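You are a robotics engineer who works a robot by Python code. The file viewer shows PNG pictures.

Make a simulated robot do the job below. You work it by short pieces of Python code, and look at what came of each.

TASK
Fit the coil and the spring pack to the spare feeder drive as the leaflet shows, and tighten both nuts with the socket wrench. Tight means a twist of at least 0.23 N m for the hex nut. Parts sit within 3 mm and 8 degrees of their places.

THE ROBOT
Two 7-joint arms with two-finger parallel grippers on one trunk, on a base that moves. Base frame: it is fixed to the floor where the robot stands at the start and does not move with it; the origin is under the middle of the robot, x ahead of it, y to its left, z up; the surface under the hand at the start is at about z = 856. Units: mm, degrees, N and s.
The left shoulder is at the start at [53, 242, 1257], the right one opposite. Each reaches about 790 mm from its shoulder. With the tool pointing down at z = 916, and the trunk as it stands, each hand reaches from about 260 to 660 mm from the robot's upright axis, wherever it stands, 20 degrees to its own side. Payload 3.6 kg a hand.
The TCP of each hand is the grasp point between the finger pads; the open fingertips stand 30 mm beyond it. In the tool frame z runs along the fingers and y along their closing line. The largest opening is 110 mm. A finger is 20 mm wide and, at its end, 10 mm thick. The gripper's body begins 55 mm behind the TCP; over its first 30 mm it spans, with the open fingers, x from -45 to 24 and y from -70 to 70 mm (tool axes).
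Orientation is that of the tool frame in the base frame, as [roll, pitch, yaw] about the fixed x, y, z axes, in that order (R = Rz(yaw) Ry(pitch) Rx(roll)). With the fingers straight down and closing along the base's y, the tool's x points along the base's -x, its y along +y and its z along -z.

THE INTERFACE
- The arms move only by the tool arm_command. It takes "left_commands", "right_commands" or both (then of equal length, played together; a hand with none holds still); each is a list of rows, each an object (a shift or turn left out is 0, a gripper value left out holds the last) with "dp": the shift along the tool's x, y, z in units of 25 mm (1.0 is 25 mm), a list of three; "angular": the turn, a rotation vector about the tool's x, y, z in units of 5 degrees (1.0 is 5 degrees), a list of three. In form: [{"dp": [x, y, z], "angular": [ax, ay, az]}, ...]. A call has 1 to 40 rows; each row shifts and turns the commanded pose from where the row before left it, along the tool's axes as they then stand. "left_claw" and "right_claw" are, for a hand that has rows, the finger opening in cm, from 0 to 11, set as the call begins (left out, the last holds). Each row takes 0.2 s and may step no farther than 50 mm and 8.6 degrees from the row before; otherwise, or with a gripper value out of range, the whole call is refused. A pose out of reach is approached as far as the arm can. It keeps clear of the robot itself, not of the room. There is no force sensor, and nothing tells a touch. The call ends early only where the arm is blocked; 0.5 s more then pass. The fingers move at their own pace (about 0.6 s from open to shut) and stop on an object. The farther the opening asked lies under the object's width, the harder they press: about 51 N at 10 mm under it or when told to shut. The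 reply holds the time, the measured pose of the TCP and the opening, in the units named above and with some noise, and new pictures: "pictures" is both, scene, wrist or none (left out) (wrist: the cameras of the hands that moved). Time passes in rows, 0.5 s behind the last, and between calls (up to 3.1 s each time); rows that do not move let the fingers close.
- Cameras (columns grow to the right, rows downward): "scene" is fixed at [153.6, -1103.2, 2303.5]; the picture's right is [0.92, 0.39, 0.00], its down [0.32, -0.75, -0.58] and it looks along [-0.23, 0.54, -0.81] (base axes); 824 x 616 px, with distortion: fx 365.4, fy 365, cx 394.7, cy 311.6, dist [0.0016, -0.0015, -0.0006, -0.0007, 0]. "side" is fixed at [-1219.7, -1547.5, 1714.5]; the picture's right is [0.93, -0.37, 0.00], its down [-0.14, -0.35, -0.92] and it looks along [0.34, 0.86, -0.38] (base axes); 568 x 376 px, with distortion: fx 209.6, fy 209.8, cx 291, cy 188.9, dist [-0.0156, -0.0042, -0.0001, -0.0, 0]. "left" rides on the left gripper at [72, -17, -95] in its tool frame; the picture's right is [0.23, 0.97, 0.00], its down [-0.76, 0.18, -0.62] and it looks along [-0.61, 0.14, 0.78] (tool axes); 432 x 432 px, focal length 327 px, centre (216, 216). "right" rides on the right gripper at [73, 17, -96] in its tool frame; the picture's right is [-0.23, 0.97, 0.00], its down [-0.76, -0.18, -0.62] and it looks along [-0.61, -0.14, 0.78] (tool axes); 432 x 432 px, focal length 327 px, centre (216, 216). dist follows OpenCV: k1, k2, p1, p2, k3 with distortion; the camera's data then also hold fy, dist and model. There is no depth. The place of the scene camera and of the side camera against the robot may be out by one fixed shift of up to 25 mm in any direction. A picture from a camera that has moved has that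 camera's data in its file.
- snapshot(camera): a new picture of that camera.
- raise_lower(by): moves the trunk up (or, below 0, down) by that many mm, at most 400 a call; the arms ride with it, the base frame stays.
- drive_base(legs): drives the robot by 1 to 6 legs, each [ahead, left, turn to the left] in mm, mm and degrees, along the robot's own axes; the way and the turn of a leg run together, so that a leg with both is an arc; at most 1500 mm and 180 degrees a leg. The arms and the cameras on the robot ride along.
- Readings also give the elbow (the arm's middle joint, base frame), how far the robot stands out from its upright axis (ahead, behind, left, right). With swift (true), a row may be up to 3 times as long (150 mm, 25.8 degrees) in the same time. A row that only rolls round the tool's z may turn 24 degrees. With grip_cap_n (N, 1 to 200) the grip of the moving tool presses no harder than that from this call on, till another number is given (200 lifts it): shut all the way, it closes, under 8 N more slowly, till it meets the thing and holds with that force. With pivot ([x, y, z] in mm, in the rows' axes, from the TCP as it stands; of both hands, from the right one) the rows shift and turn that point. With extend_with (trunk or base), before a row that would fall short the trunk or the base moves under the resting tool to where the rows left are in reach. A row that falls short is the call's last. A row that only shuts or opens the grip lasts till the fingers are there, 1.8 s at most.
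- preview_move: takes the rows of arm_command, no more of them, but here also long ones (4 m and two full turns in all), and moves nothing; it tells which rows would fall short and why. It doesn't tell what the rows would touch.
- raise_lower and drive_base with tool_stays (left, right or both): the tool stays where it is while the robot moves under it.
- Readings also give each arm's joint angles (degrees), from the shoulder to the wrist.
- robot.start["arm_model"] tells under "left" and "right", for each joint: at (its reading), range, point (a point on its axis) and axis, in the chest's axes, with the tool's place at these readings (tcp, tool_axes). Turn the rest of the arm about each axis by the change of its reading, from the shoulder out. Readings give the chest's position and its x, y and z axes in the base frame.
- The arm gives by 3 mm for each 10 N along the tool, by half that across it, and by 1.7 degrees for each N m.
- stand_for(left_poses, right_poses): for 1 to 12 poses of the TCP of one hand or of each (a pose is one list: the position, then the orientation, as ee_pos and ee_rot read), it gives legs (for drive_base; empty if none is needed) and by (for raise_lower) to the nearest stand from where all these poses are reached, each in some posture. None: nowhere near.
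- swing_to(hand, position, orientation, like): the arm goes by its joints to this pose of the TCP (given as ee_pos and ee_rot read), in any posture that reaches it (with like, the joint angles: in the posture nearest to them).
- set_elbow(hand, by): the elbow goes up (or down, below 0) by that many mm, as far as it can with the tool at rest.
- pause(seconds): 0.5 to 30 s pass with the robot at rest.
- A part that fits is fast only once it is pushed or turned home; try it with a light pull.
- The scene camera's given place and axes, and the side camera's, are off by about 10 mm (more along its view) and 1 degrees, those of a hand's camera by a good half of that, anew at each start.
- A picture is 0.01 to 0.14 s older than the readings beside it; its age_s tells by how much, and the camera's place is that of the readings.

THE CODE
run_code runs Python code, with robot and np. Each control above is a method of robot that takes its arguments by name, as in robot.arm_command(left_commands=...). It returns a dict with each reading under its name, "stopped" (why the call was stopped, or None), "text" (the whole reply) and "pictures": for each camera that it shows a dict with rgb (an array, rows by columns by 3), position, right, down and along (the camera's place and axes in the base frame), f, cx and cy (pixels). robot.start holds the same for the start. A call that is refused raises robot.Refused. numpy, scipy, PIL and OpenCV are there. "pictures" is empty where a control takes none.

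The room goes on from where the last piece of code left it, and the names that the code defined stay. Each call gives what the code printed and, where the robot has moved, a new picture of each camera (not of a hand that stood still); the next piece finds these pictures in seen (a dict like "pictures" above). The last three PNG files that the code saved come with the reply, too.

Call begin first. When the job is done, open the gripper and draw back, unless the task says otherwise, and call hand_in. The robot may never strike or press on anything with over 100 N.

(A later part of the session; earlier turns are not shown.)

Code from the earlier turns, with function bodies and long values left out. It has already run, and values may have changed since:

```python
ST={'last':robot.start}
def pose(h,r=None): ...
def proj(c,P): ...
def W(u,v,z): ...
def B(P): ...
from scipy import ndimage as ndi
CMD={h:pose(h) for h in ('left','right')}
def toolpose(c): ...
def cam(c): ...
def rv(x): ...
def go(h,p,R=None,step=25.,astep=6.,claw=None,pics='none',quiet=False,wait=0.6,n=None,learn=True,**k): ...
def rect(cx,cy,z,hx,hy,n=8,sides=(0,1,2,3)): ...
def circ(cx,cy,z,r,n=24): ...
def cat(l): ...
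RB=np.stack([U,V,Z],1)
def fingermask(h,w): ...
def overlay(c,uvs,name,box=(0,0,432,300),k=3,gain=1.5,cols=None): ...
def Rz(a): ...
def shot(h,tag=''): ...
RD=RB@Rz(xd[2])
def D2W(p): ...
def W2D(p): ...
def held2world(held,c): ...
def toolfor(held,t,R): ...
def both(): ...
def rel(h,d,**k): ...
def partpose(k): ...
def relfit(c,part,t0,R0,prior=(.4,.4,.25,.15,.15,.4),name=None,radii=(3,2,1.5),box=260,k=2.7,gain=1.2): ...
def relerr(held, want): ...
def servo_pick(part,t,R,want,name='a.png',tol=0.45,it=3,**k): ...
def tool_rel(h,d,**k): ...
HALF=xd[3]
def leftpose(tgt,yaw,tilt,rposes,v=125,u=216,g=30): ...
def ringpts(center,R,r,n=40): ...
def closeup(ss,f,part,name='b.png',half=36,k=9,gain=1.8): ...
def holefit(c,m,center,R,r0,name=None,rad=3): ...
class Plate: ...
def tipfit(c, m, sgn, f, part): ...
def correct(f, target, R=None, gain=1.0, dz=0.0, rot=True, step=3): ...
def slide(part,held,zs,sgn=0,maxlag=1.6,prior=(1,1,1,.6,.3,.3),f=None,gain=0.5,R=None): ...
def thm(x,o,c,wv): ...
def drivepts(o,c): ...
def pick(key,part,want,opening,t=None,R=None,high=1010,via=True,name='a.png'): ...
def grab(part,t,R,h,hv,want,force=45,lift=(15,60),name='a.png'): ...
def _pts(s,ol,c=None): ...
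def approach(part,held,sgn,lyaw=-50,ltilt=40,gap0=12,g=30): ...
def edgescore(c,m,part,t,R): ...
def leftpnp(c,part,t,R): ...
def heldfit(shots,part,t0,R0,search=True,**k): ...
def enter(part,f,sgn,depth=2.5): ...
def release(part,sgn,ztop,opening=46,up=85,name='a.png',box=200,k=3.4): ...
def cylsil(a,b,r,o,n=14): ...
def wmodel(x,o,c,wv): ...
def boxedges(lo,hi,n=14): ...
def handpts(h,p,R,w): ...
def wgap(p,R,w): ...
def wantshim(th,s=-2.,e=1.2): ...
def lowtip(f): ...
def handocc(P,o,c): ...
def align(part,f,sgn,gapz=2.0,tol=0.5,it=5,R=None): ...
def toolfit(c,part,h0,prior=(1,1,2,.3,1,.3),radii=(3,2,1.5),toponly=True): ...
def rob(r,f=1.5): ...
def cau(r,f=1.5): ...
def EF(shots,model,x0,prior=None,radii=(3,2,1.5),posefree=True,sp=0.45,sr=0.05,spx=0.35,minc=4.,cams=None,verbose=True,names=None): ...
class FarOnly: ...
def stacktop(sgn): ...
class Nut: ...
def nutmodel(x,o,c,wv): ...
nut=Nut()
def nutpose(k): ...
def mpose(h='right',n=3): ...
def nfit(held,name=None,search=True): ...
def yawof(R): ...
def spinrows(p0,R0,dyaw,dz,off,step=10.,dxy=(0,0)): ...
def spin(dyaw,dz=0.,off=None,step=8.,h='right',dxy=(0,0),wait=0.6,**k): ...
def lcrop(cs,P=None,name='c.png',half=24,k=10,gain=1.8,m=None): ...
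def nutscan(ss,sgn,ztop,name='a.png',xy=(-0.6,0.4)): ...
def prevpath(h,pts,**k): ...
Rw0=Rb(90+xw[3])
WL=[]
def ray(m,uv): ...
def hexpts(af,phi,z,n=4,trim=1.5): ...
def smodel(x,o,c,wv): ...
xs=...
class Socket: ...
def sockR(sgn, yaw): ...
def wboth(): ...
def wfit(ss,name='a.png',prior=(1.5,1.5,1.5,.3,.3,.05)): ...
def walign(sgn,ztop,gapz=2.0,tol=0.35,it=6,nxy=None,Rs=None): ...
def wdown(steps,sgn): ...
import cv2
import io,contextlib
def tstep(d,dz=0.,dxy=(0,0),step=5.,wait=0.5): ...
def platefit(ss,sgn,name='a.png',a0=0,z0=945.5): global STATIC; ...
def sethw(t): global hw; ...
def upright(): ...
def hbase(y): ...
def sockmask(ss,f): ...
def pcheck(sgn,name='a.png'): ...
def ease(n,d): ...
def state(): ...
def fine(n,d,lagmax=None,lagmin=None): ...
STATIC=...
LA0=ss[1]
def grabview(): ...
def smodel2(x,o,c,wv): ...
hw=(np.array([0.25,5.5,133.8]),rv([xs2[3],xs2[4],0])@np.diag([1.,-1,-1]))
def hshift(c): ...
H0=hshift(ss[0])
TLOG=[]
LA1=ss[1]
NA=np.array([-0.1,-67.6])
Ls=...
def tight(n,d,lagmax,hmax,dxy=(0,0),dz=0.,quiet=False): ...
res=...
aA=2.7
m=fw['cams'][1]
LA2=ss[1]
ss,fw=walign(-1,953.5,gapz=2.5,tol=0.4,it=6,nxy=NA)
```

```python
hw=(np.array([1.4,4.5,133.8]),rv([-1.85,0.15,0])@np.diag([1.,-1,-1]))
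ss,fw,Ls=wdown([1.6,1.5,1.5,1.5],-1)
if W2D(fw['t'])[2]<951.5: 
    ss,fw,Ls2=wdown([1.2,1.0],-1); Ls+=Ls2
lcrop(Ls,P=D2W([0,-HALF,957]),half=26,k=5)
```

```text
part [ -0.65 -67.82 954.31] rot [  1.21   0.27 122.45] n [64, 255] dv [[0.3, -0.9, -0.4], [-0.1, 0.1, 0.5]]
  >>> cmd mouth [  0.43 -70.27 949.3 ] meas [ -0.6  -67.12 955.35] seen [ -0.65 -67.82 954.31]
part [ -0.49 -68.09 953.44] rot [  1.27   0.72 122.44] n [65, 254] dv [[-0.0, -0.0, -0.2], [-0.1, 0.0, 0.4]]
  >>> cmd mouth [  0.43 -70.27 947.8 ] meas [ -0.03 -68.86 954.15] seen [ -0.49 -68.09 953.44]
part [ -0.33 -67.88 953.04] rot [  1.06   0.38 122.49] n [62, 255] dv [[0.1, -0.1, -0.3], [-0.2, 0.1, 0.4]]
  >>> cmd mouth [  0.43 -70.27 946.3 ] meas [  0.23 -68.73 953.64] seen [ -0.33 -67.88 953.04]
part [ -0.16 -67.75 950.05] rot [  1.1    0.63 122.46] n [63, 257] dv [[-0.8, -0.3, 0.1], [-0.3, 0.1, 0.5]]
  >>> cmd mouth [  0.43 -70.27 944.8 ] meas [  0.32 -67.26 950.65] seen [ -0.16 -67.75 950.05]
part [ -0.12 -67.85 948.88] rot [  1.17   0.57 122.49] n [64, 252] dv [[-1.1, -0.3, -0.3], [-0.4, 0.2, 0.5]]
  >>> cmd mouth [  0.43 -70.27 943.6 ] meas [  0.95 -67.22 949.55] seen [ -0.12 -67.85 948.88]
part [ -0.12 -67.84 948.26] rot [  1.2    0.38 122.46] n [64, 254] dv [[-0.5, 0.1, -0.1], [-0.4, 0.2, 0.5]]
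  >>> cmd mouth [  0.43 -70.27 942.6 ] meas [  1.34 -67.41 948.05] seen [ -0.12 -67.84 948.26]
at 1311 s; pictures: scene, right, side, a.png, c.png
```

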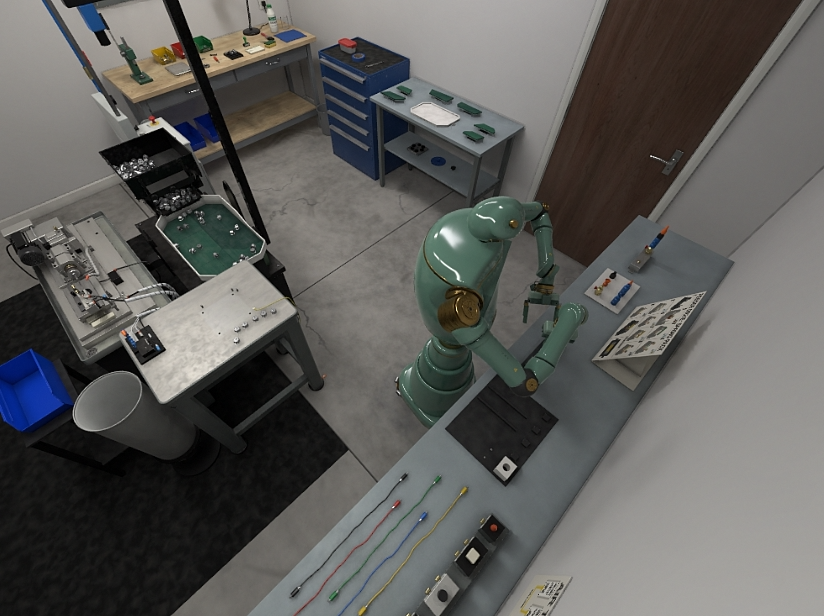

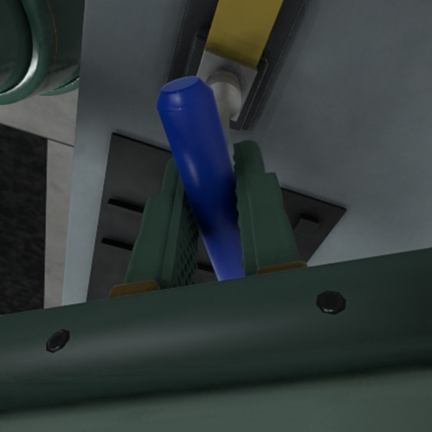

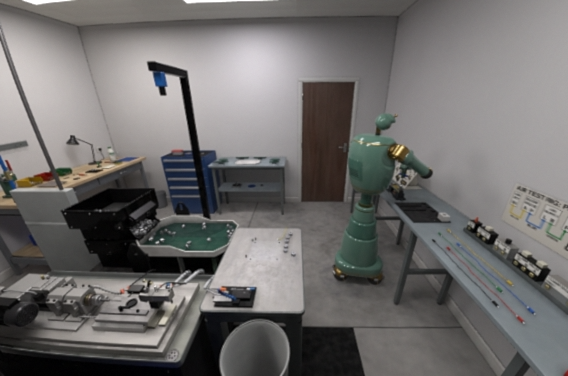

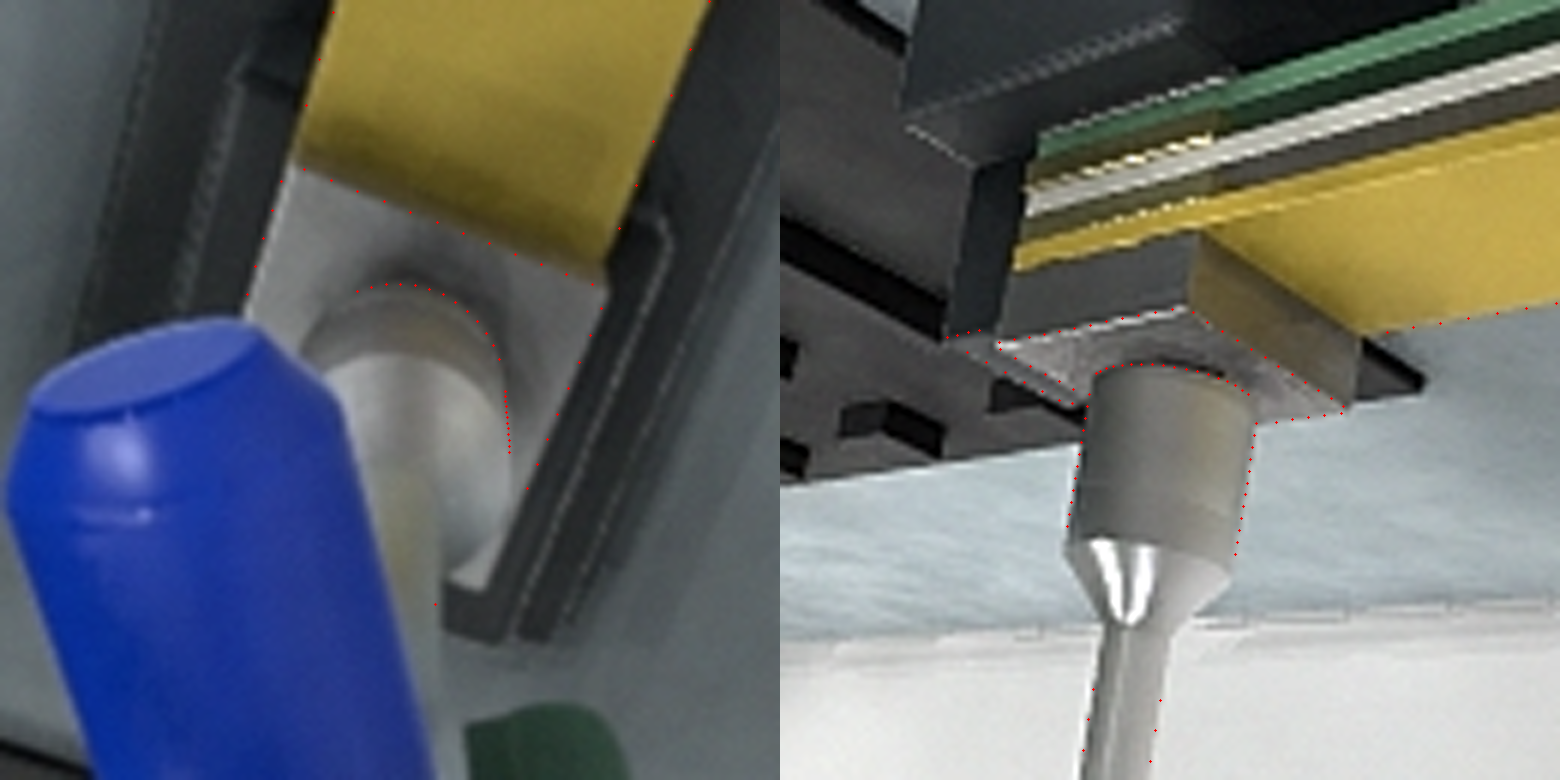

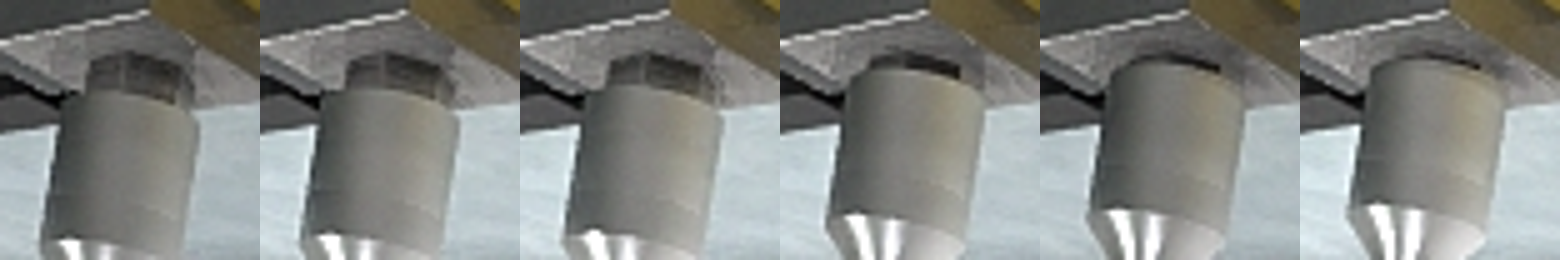

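```python
upright(); rel('right',[0,0.4,-0.6],quiet=True)
res=None
for k in range(10):
    res=tight(8,3.,1.15,1.5,dxy=(0,0.025),quiet=True)
    with contextlib.redirect_stdout(io.StringIO()): ss,fw,fp,a=pcheck(-1)
    print('   plate',W2D(fp['t']).round(2),round(a,2),'socket',W2D(fw['t']).round(1))
    if res or a<-6: break
print(res); state()
```

```text
upright by [-0.42 -0.5   0.  ]
yaw -81.0 lag 0.46 dh -0.55 w 17.7 [ -0.6 -68.3 947.8] -125.1
   plate [ -0.56 -68.48 945.28] -0.66 socket [ -0.2 -67.9 947. ]
yaw -105.0 lag -0.04 dh -0.30 w 17.7 [  0.5 -67.4 946.9] -103.9
   plate [ -0.53 -68.3  945.21] -0.74 socket [  0.1 -68.  946.6]
yaw -129.0 lag 0.16 dh -0.32 w 17.7 [  0.2 -67.8 947.3] -81.4
   plate [ -1.12 -67.63 945.49] -1.98 socket [  0.2 -67.8 946.5]
yaw -153.0 lag 0.26 dh -0.49 w 17.7 [ -0.4 -66.5 946.7] -58.8
   plate [ -1.34 -67.46 945.49] -2.88 socket [ -0.2 -67.5 946.7]
yaw -176.9 lag 0.07 dh -0.54 w 17.7 [  1.3 -67.  947.5] -35.3
   plate [ -1.15 -67.43 945.37] -3.72 socket [ -1.3 -66.6 947.1]
yaw 159.0 lag 1.46 dh -2.48 w 17.7 [  1.2 -66.  946.4] -13.1
   plate [ -0.86 -66.75 945.48] -3.54 socket [ -1.6 -66.6 947.1]
hit
tcp cmd [  -0.48  -68.12 1075.88] meas [   0.74  -65.99 1080.3 ] mouth cmd [  0.43 -68.67 942.  ] meas [  1.24 -65.99 946.42] er(drive) [0.23 0.18 1.46] yaw cmd 159.01 meas 160.47 w 17.7 [70.4, 19.2, -82.3, 107.6, 108.3, -116.0, -13.1]
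at 1363 s; pictures: scene, right, side, a.png
```

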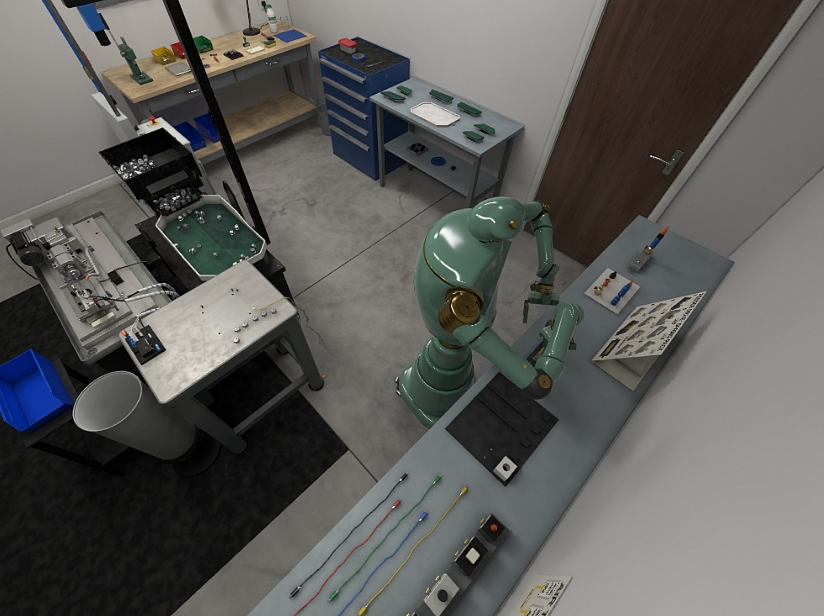

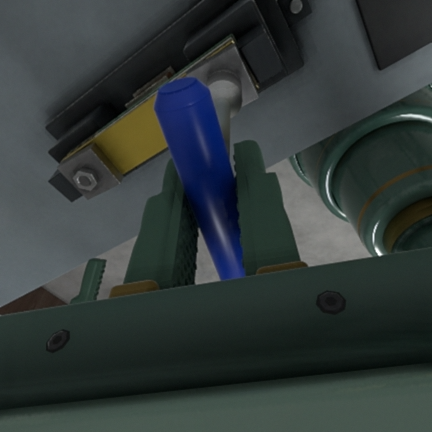

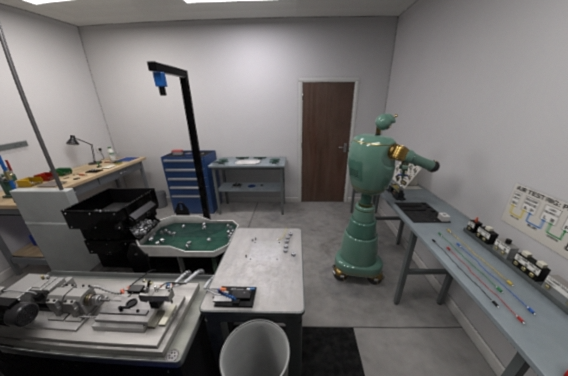

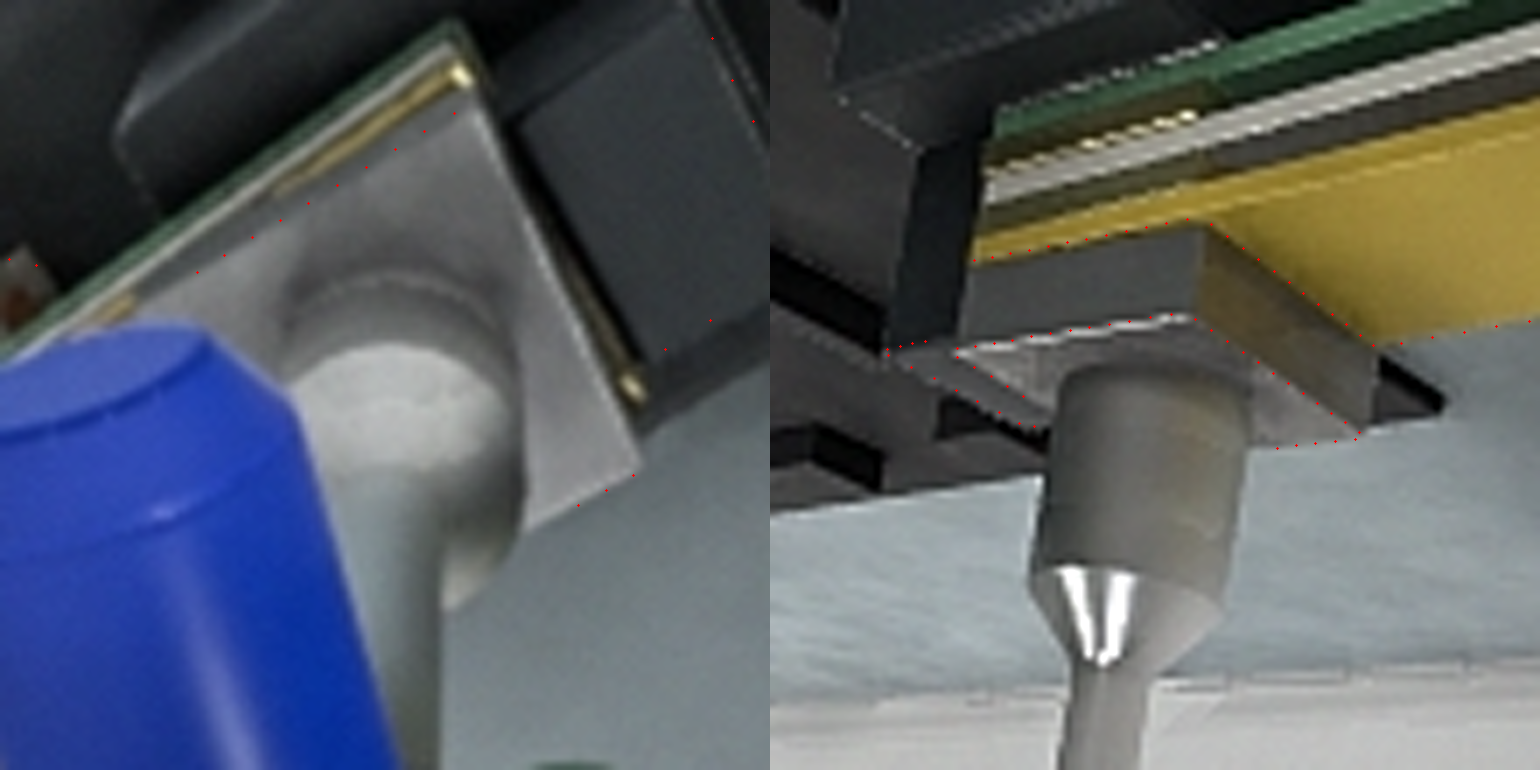

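```python
print([(round(float(t[0]),1),round(float(t[1]),2),round(float(t[2]+H0-hbase(t[0])),2)) for t in TLOG[-9:]])
fine(2,-0.5)
state()
```

```text
[(-176.9, 0.07, -0.54), (-179.9, 0.07, -0.58), (177.0, -0.03, -0.58), (174.0, 0.07, -0.47), (171.0, 0.27, -0.52), (168.0, 0.17, -0.51), (165.0, 0.17, -0.79), (162.0, 0.46, -0.87), (159.0, 1.46, -2.48)]
cmd 158.5 meas 159.78 lag 1.27 dh -3.83 w 18.2 j7 -12.4
cmd 158.0 meas 159.48 lag 1.46 dh -4.30 w 18.2 j7 -12.1
tcp cmd [  -0.47  -68.1  1075.88] meas [  -0.14  -66.47 1081.2 ] mouth cmd [  0.43 -68.67 942.  ] meas [  0.36 -66.47 947.32] er(drive) [0.23 0.18 1.46] yaw cmd 158.01 meas 159.47 w 18.2 [70.5, 19.3, -82.4, 107.7, 108.1, -115.8, -12.1]
at 1365 s; pictures: scene, side
```

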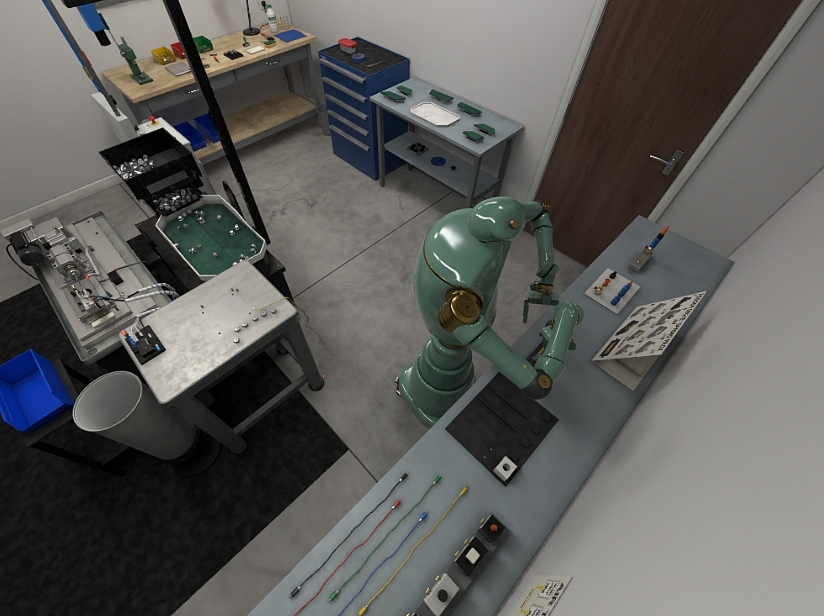

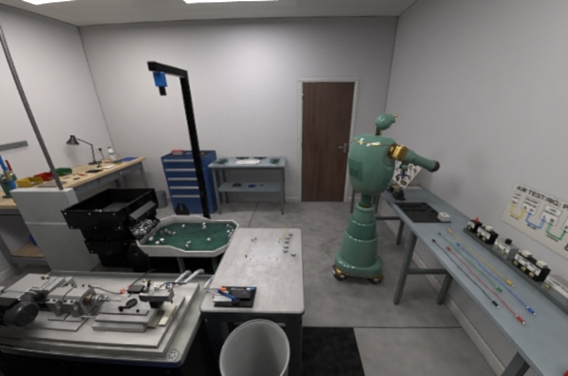

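```python
fine(3,1.2); fine(2,0.8)
state()
rel('right',[0,0,4],step=2,quiet=True); state()
rel('right',[0,0,9],step=3,quiet=True); state()
ss=wboth(); fw=wfit(ss,name='a.png'); print(fw['held'][0])
```

```text
cmd 159.2 meas 159.88 lag 0.67 dh -3.69 w 18.0 j7 -12.6
cmd 160.4 meas 160.78 lag 0.36 dh -2.16 w 17.8 j7 -13.6
cmd 161.6 meas 161.48 lag -0.13 dh -1.12 w 17.3 j7 -14.4
cmd 162.4 meas 162.38 lag -0.03 dh -0.71 w 17.3 j7 -15.3
cmd 163.2 meas 163.08 lag -0.14 dh -0.58 w 17.3 j7 -15.8
tcp cmd [  -0.52  -68.19 1075.88] meas [  -0.95  -65.29 1081.5 ] mouth cmd [  0.43 -68.67 942.  ] meas [ -0.75 -65.41 947.62] er(drive) [ 0.15  0.32 -0.14] yaw cmd 163.21 meas 163.07 w 17.3 [70.4, 19.4, -82.1, 107.7, 108.5, -116.1, -15.8]
tcp cmd [  -0.52  -68.19 1079.88] meas [  -0.58  -66.97 1085.5 ] mouth cmd [  0.43 -68.67 946.  ] meas [ -0.15 -67.17 951.62] er(drive) [ 0.12  0.22 -0.13] yaw cmd 163.21 meas 163.07 w 17.3 [71.0, 19.2, -82.1, 107.7, 109.2, -116.3, -15.4]
tcp cmd [  -0.52  -68.19 1088.88] meas [  -0.48  -64.87 1094.6 ] mouth cmd [  0.43 -68.67 955.  ] meas [ -0.34 -65.22 960.72] er(drive) [ 0.06  0.35 -0.13] yaw cmd 163.21 meas 163.07 w 17.3 [72.4, 19.1, -82.1, 107.9, 111.0, -116.7, -14.7]
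part [ -1.28 -66.28 960.34] rot [ -0.32   0.47 -17.33] n [190, 279] dv [[-0.4, 0.4, -0.1], [-0.2, 0.3, 0.2]]
[  2.33   5.73 134.15]
at 1374 s; pictures: scene, right, side, a.png
```

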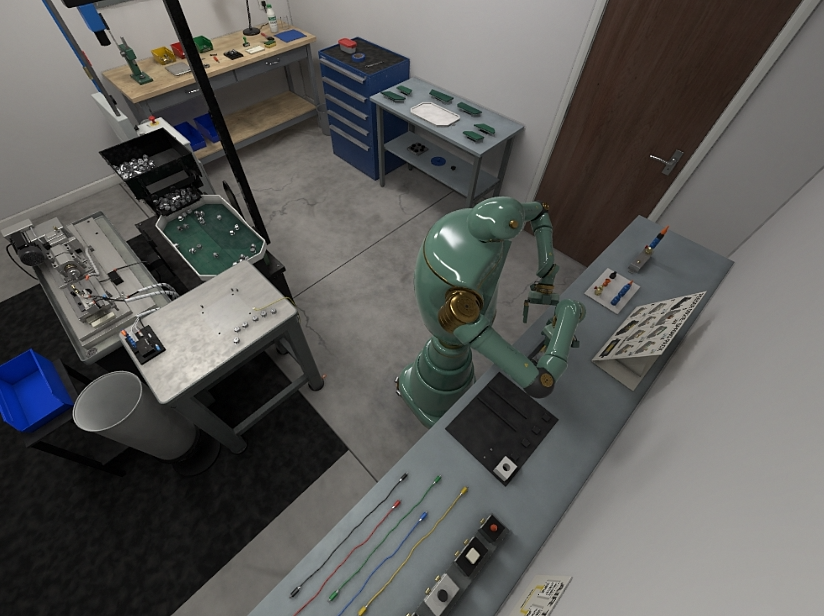

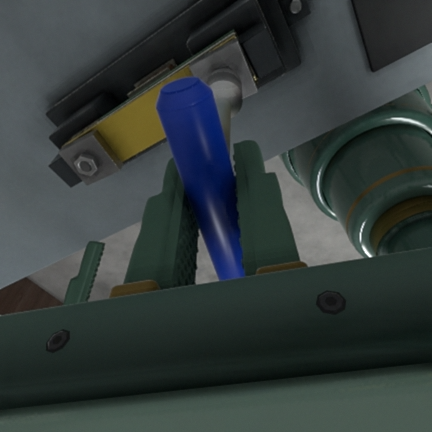

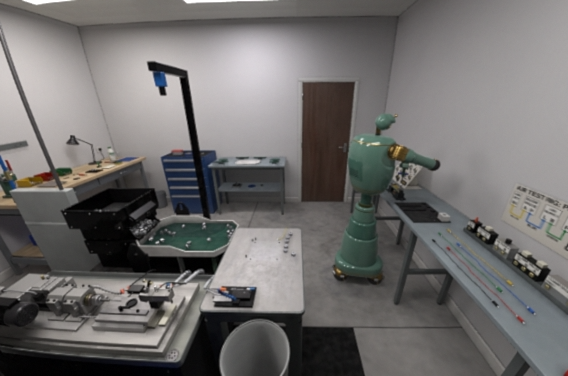

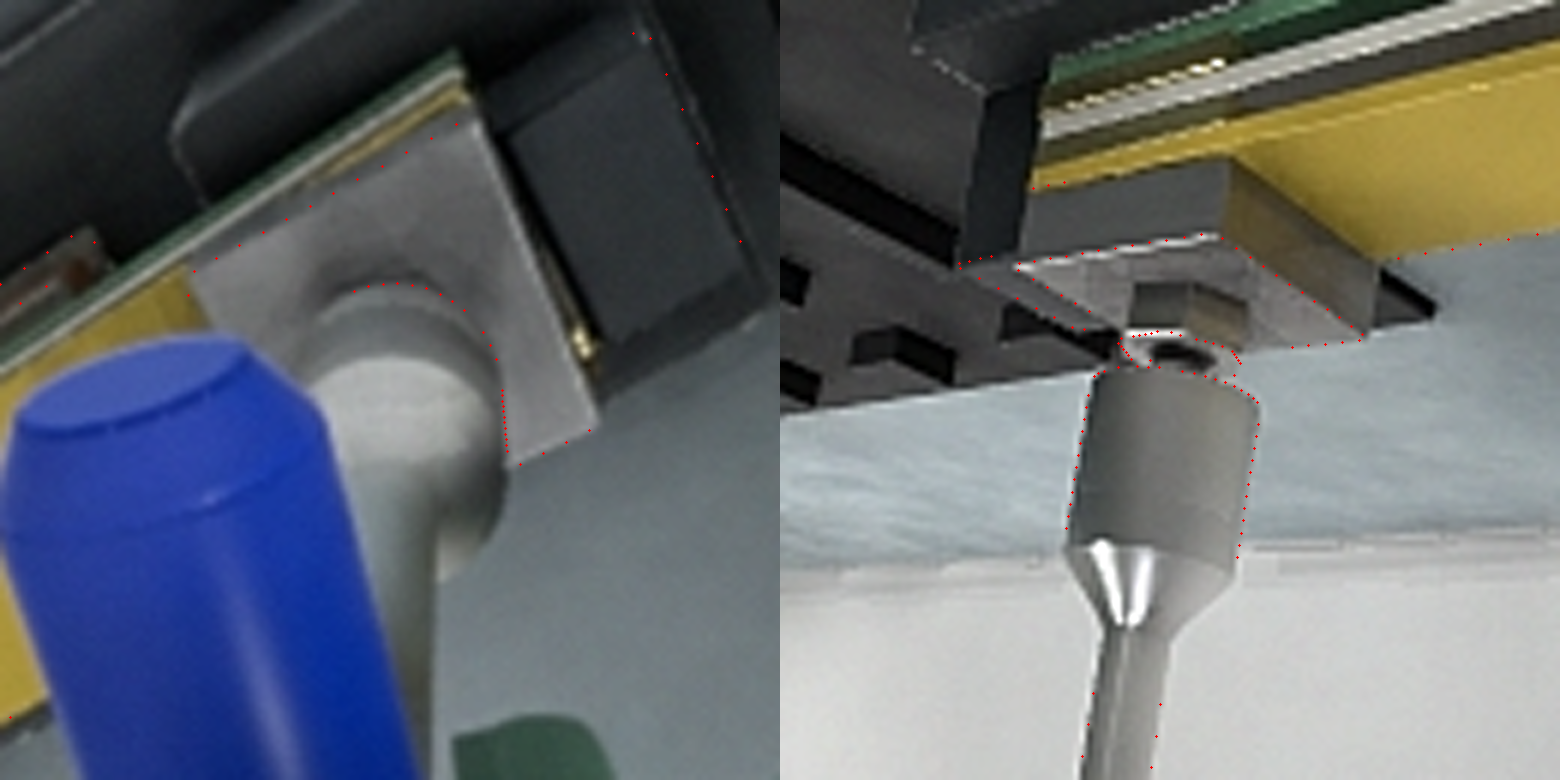

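```python
hw=(np.array([2.3,5.7,133.9]),rv([-2.3,0.5,0])@np.diag([1.,-1,-1]))
rel('right',[0,0,10],step=5,quiet=True)
SV2=[]; grabview(); spin(-36,off=hw[0]); grabview(); spin(-36.6,off=hw[0]); ss=grabview(); spin(-45,off=hw[0]); grabview()
xs2,cm_,D_,dv_=EF(SV2,smodel2,[2.3,5.7,133.9,-2.3,0.5],prior=[.5,.5,.5,2,2],radii=(3,2,1.5,1.2),names='cx cy L ax ay'.split(),sp=1.2); print(dv_.round(2))
spin(45,off=hw[0])
ss=wboth(); fw=wfit(ss); print(fw['held'][0])
```

```text
yaw cmd 127.2 axis cmd [  0.94 -70.07 964.86] meas [ -0.79 -67.18 970.07] rerr [0.52 0.18 0.17] w 17.3 q [78, 19, -87, 108, 112, -112, 20]
yaw cmd 90.6 axis cmd [  0.94 -70.07 964.86] meas [ -0.22 -66.58 970.29] rerr [ 0.09  0.34 -0.03] w 17.3 q [83, 18, -92, 108, 113, -107, 56]
yaw cmd 45.6 axis cmd [  0.94 -70.07 964.86] meas [  0.   -67.79 971.19] rerr [0.17 0.23 0.07] w 17.3 q [89, 18, -98, 107, 115, -101, 98]
n [68, 67, 67, 67] med px 0.077
cx=2.57(0.41)  cy=5.66(0.40)  L=134.29(0.39)  ax=-2.53(0.06)  ay=0.63(0.07)
[[ 0.05  0.95  1.08 -0.01  0.01  0.  ]
 [-0.17  0.71  0.31  0.01 -0.02  0.  ]
 [-0.23  0.57  0.49 -0.01  0.02 -0.  ]
 [-0.45  0.52  0.36  0.   -0.01 -0.  ]]
yaw cmd 90.6 axis cmd [  0.94 -70.07 964.86] meas [  0.18 -68.88 970.79] rerr [ 0.18  0.3  -0.13] w 17.3 q [83, 19, -92, 108, 113, -107, 56]
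part [  0.16 -67.45 970.47] rot [ -1.     0.43 -89.87] n [66, 300] dv [[0.2, 1.0, -0.1], [-0.4, 0.3, 0.2]]
[  3.04   5.79 134.05]
at 1383 s; pictures: scene, right, side, a.png
```

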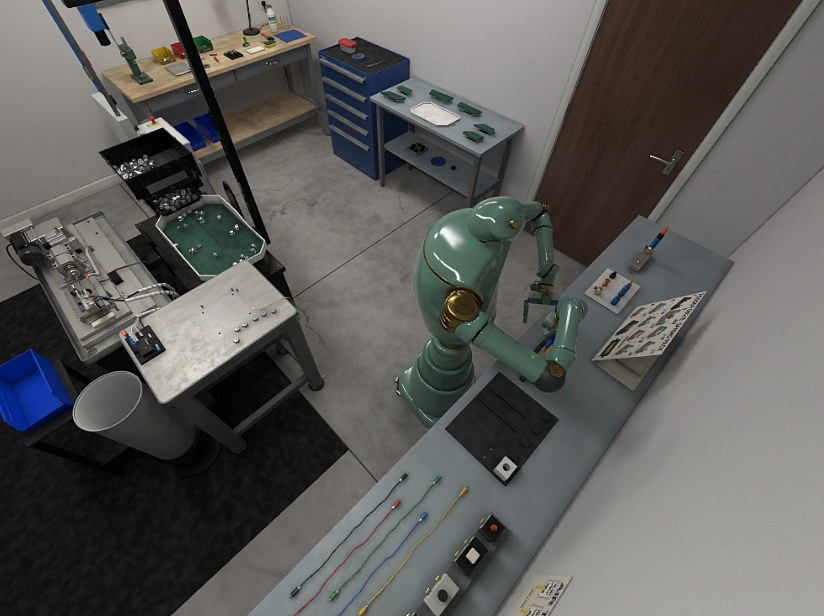

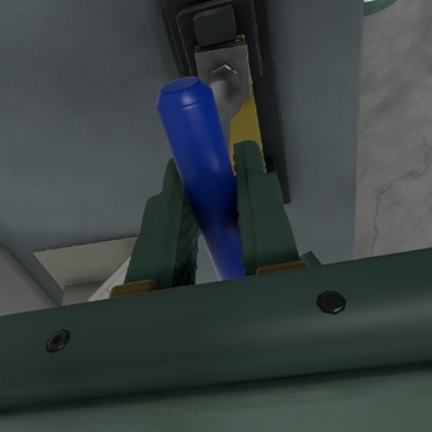

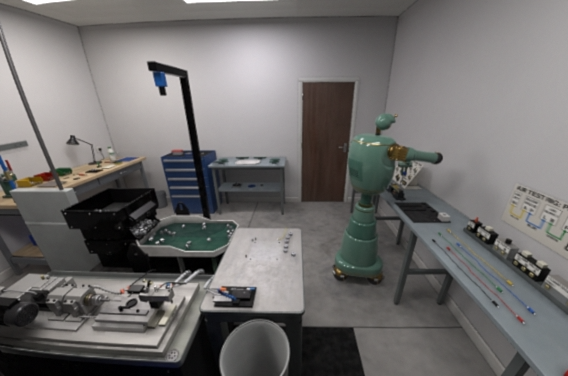

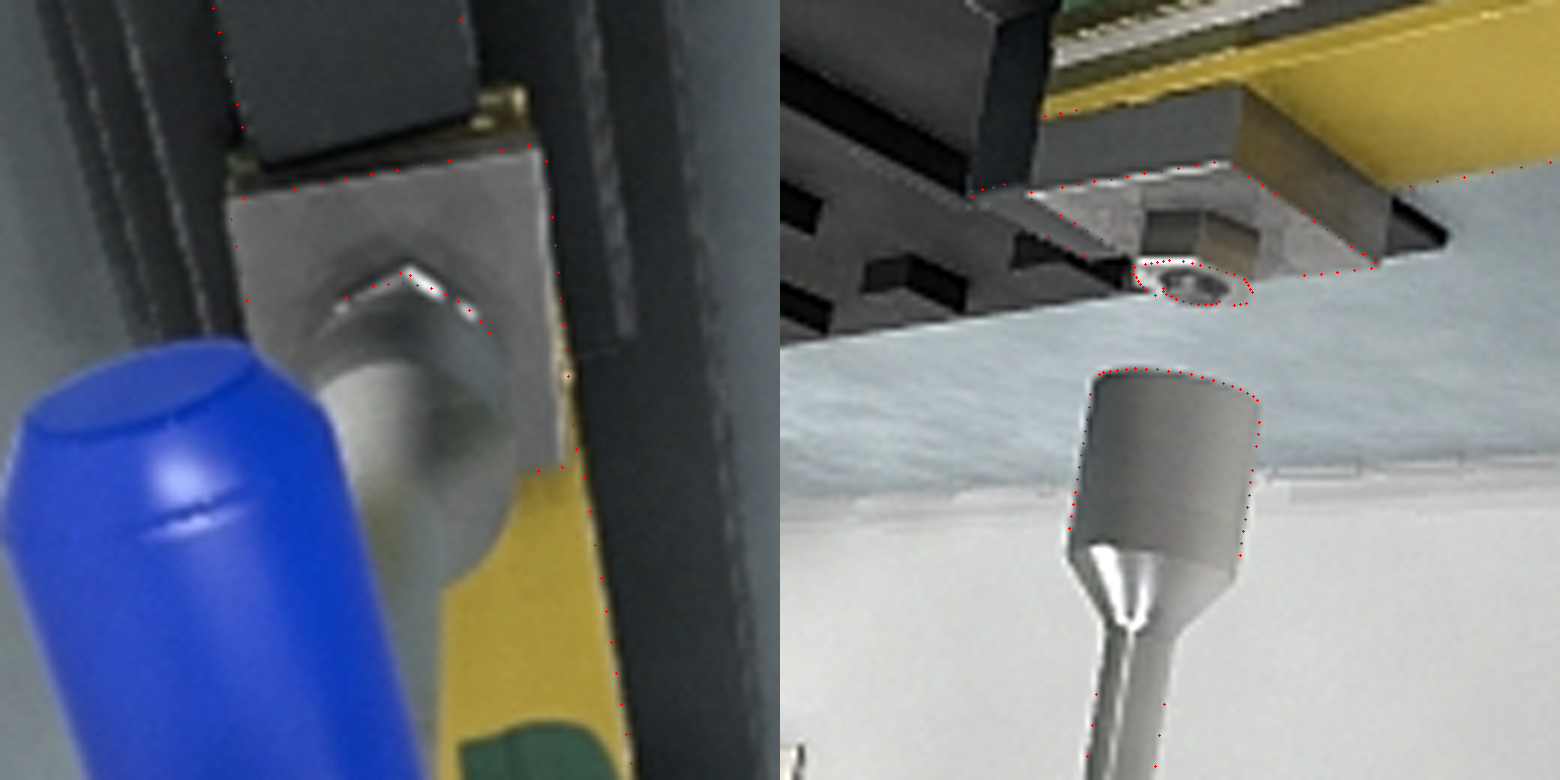

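```python
hw=(np.array([2.7,5.7,134.2]),rv([xs2[3],xs2[4],0])@np.diag([1.,-1,-1]))
hw0=(np.array([1.05,1.6,134.0]),rv([xs[3],xs[4],0])@np.diag([1.,-1,-1]))
def wmask(c,h):
    im=c['rgb'].astype(int); M=ndi.binary_dilation(ndi.binary_opening((im[...,2]-np.maximum(im[...,0],im[...,1])>25),iterations=2),iterations=4)
    m=cam(c); t0,R0=held2world(h,c); SM=np.zeros((432,432),np.uint8)
    pts=np.concatenate([proj(m,ringpts(t0+R0[:,2]*z,R0,r,24)) for z,r in ((0,13.6),(24,13.8),(60,7))]); cv2.fillConvexPoly(SM,cv2.convexHull(np.round(pts).astype(np.int32)),1)
    c['mask']=fingermask('right',c['w'])|M|(SM>0)
def hmodel(x,o,c,wv):
    u,v,z,yaw,a,b,r=x; Rh=RB@Rz(yaw); P,T=cat([rect(0,0,0,a,b,14),circ(0,0,0,r,40)]); return P@Rh.T+W(u,v,z),T@Rh.T,np.ones(len(P),bool)
for w_ in WL: wmask(w_[1],hw0)
xh,cm_,D_,dv_=EF([w_[1] for w_ in WL],hmodel,[620.6,-454.7,898,0.3,25,30,13.5],prior=[1.5,1.5,1,1,1,1,1],names='u v z yaw a b r'.split(),radii=(3,2,1.5,1.2))
for w_,d in zip(WL,dv_):
    p,R=toolpose(w_[1]); p=p+d[:3]; R=rv(d[3:])@R; print(w_[0],'mouth-hole',B(p+R@hw0[0])-xh[:3])
Rs=RB@Rz(-90+0.6); Rs=Rw0@np.diag([1.,-1,-1]); pH,RtH=toolfor(hw,W(xh[0],xh[1],xh[2]+25),Rs); print(B(pH),yawof(RtH))
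rel('right',[0,0,28],step=12,quiet=True,wait=0)
go('right',W(570,-220,1135),RtH,step=20,wait=0,quiet=True)
go('right',[pH[0],pH[1],1125],RtH,step=20,quiet=True)
go('right',pH,RtH,step=12)
def hfit(name='a.png'):
    c=shot('right'); wmask(c,hw)
    x,cm_,D,dv=EF([c],hmodel,xh,prior=[.01,.01,.01,.05,.01,.01,.01],verbose=False,radii=(5,3,2,1.3),sp=1.2,sr=0.06)
    p,R=toolpose(c); p=p+dv[0][:3]; R=rv(dv[0][3:])@R; q=B(p+R@hw[0])-xh[:3]
    if name: overlay(c,[proj(cm_[0],hmodel(x,0,c,1)[0][D[0][0]]),proj(cm_[0],ringpts(p+R@hw[0],R@hw[1],12.45,24))],name,box=(150,5,290,145),k=7,gain=1.2)
    print('   mouth-hole',q,'n',int(D[0][0].sum()),'dv',dv[0][:3].round(1),'tilt',np.degrees(B((R@hw[1])[:,2])[:2]).round(2)); return q
q=hfit()
```

```text
n [37, 31, 38, 51, 61] med px 0.05
u=620.19(0.22)  v=-454.05(0.35)  z=898.18(0.92)  yaw=0.39(0.07)  a=25.38(0.11)  b=30.28(0.13)  r=13.23(0.07)
997 mouth-hole [ -0.47  -1.52 -32.78]
1012 mouth-hole [ -0.43  -1.11 -17.43]
1027 mouth-hole [-0.23 -0.44 -1.66]
1042 mouth-hole [-1.33 -0.43 13.13]
1062 mouth-hole [ 0.12 -0.96 32.07]
[ 619.94 -452.84 1057.52] 90.61007998235512
right B [ 619.68 -451.24 1062.7 ] err [-0.27  1.59  5.18] rerr [-0.24  0.33 -0.04] w 17.3 q [68, 86, -83, 107, 106, -85, -21]
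   mouth-hole [-0.98  1.61 30.63] n 60 dv [-0.6  0.1  0.1] tilt [0.28 0.19]
at 1392 s; pictures: scene, right, side, a.png
```

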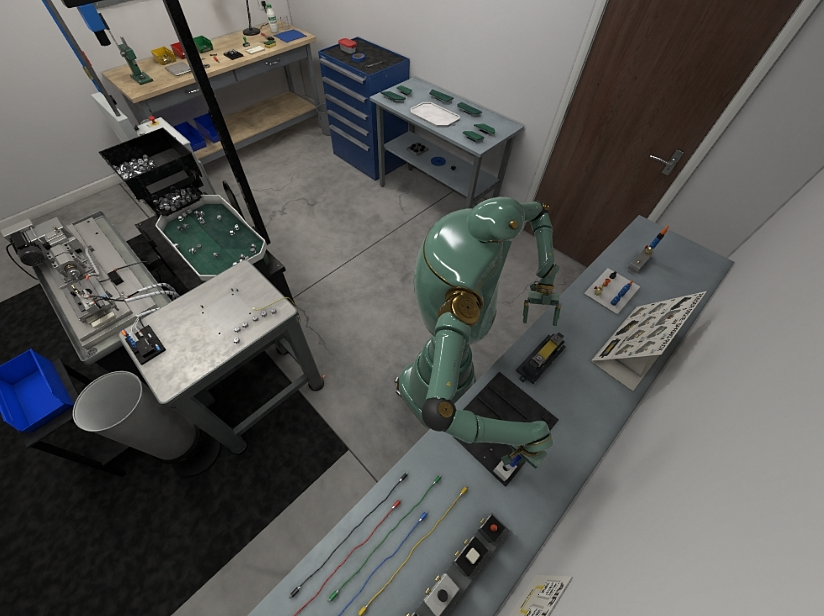

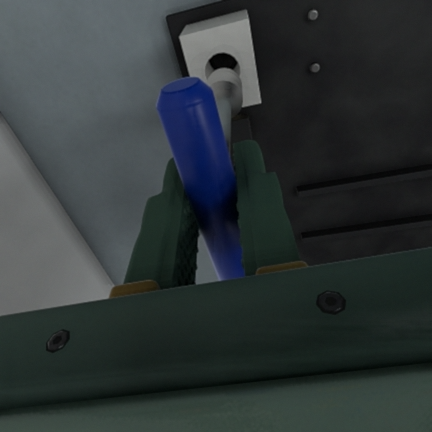

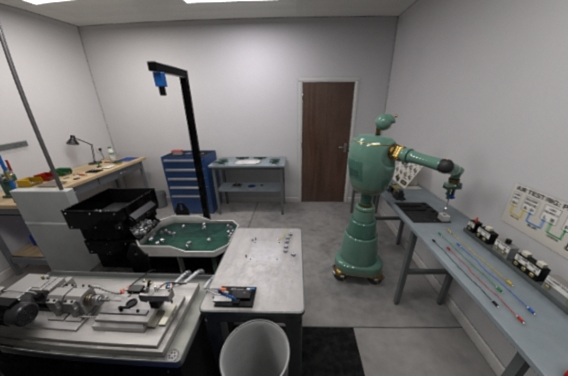

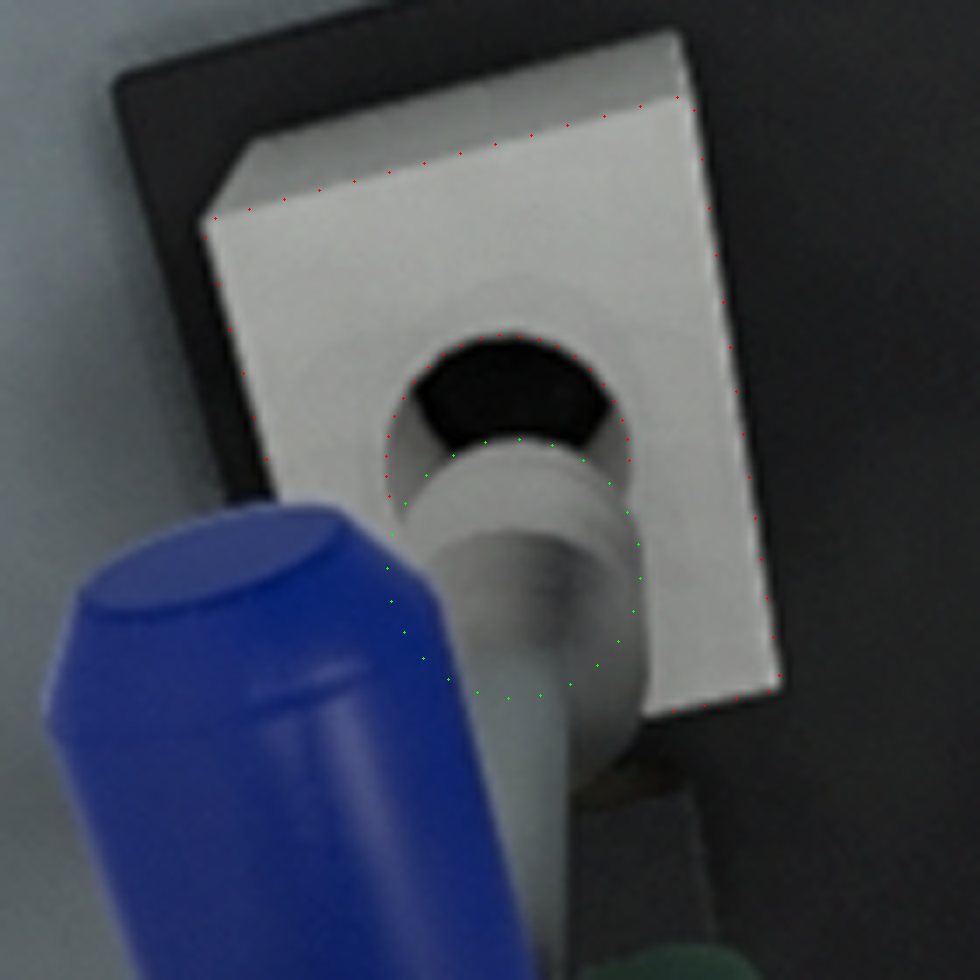

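```python
TG=np.array([-0.15,-0.35])
def hmove(d,**k): go('right',CMD['right'][0]+RB@np.array(d,float),learn=False,quiet=True,**k)
for i in range(6):
    g=1.0 if q[2]>7 else 0.7
    hmove([g*(TG[0]-q[0]),g*(TG[1]-q[1]),g*(3.5-q[2])],step=6); q=hfit()
    if np.abs(q[:2]-TG).max()<0.4 and q[2]<5: break
for dz in (2,2,2,2):
    hmove([0,0,-dz],step=2); q=hfit()
```

```text
mouth-hole [-1.23 -0.84  3.22] n 39 dv [-0.7 -0.6 -0.4] tilt [0.34 0.23]
   mouth-hole [-0.04  0.02  3.02] n 43 dv [-0.5  0.1  0.5] tilt [0.36 0.18]
   mouth-hole [ 0.25 -0.12  1.29] n 38 dv [-0.1  0.2  0.3] tilt [0.4  0.18]
   mouth-hole [-0.05 -0.03 -0.45] n 39 dv [-0.6 -1.  -0.1] tilt [0.17 0.23]
   mouth-hole [-0.09  0.76 -2.37] n 39 dv [-0.3 -0.5  0. ] tilt [0.26 0.26]
   mouth-hole [-0.17  0.02 -4.17] n 38 dv [-0.3  0.   0.7] tilt [0.21 0.28]
at 1400 s; pictures: scene, right, side, a.png
```

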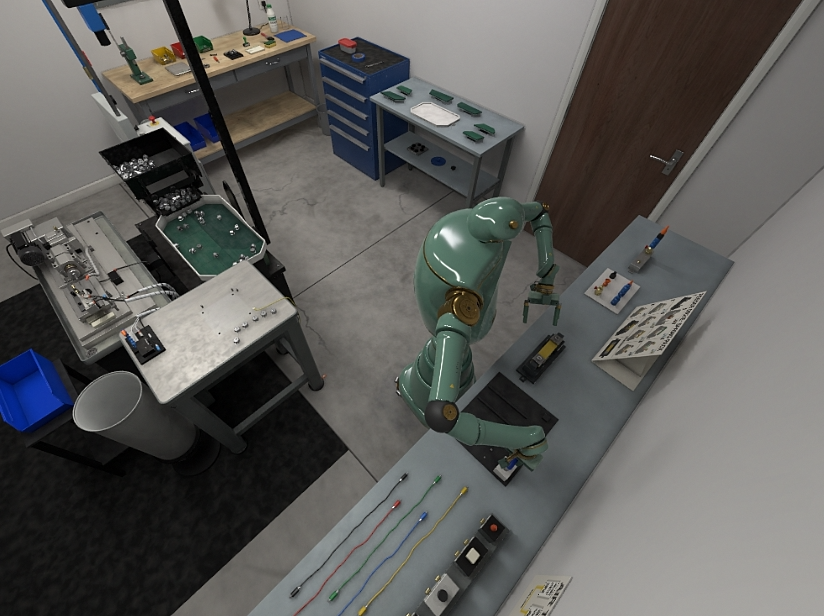

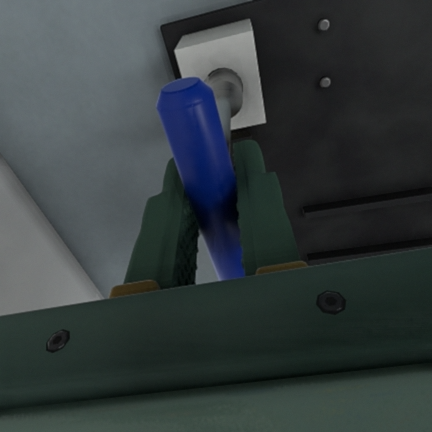

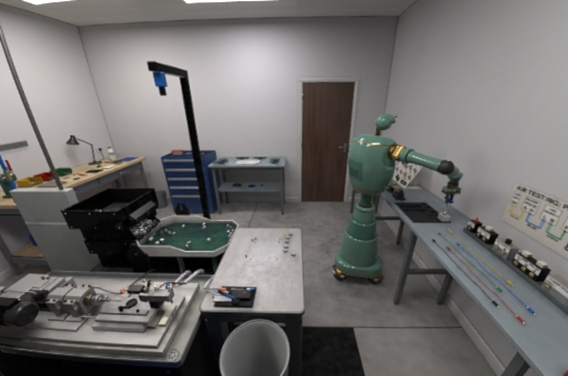

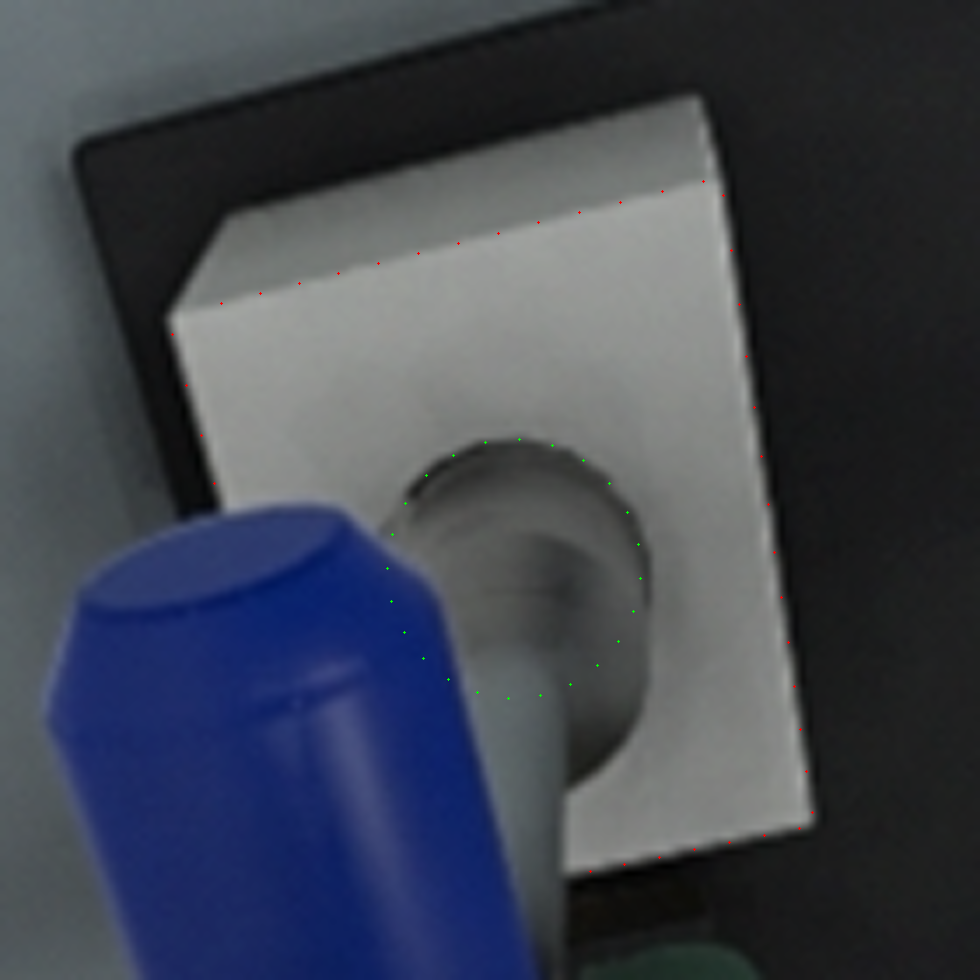

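```python
for dz in (8,10,10,6):
    z0=q[2]; hmove([0,0,-dz],step=3); q=hfit()
    if z0-q[2]<dz-3 or not ST['ok']: print('lagging'); break
else:
    for dz in (2,1.5,1.2):
        z0=q[2]; hmove([0,0,-dz],step=2); q=hfit()
print(B(pose('right')[0]),B(CMD['right'][0]),ST['last']['right_grip_width'])
```

```text
mouth-hole [ -0.29  -0.32 -12.95] n 38 dv [0.5 0.2 0.2] tilt [0.16 0.15]
   mouth-hole [  0.29   0.03 -13.61] n 38 dv [-0.3 -0.1 -0.1] tilt [0.18 0.2 ]
lagging
[ 620.62 -452.69 1018.8 ] [ 621.53 -454.46 1004.58] 17.3
at 1403 s; pictures: scene, right, side, a.png
```

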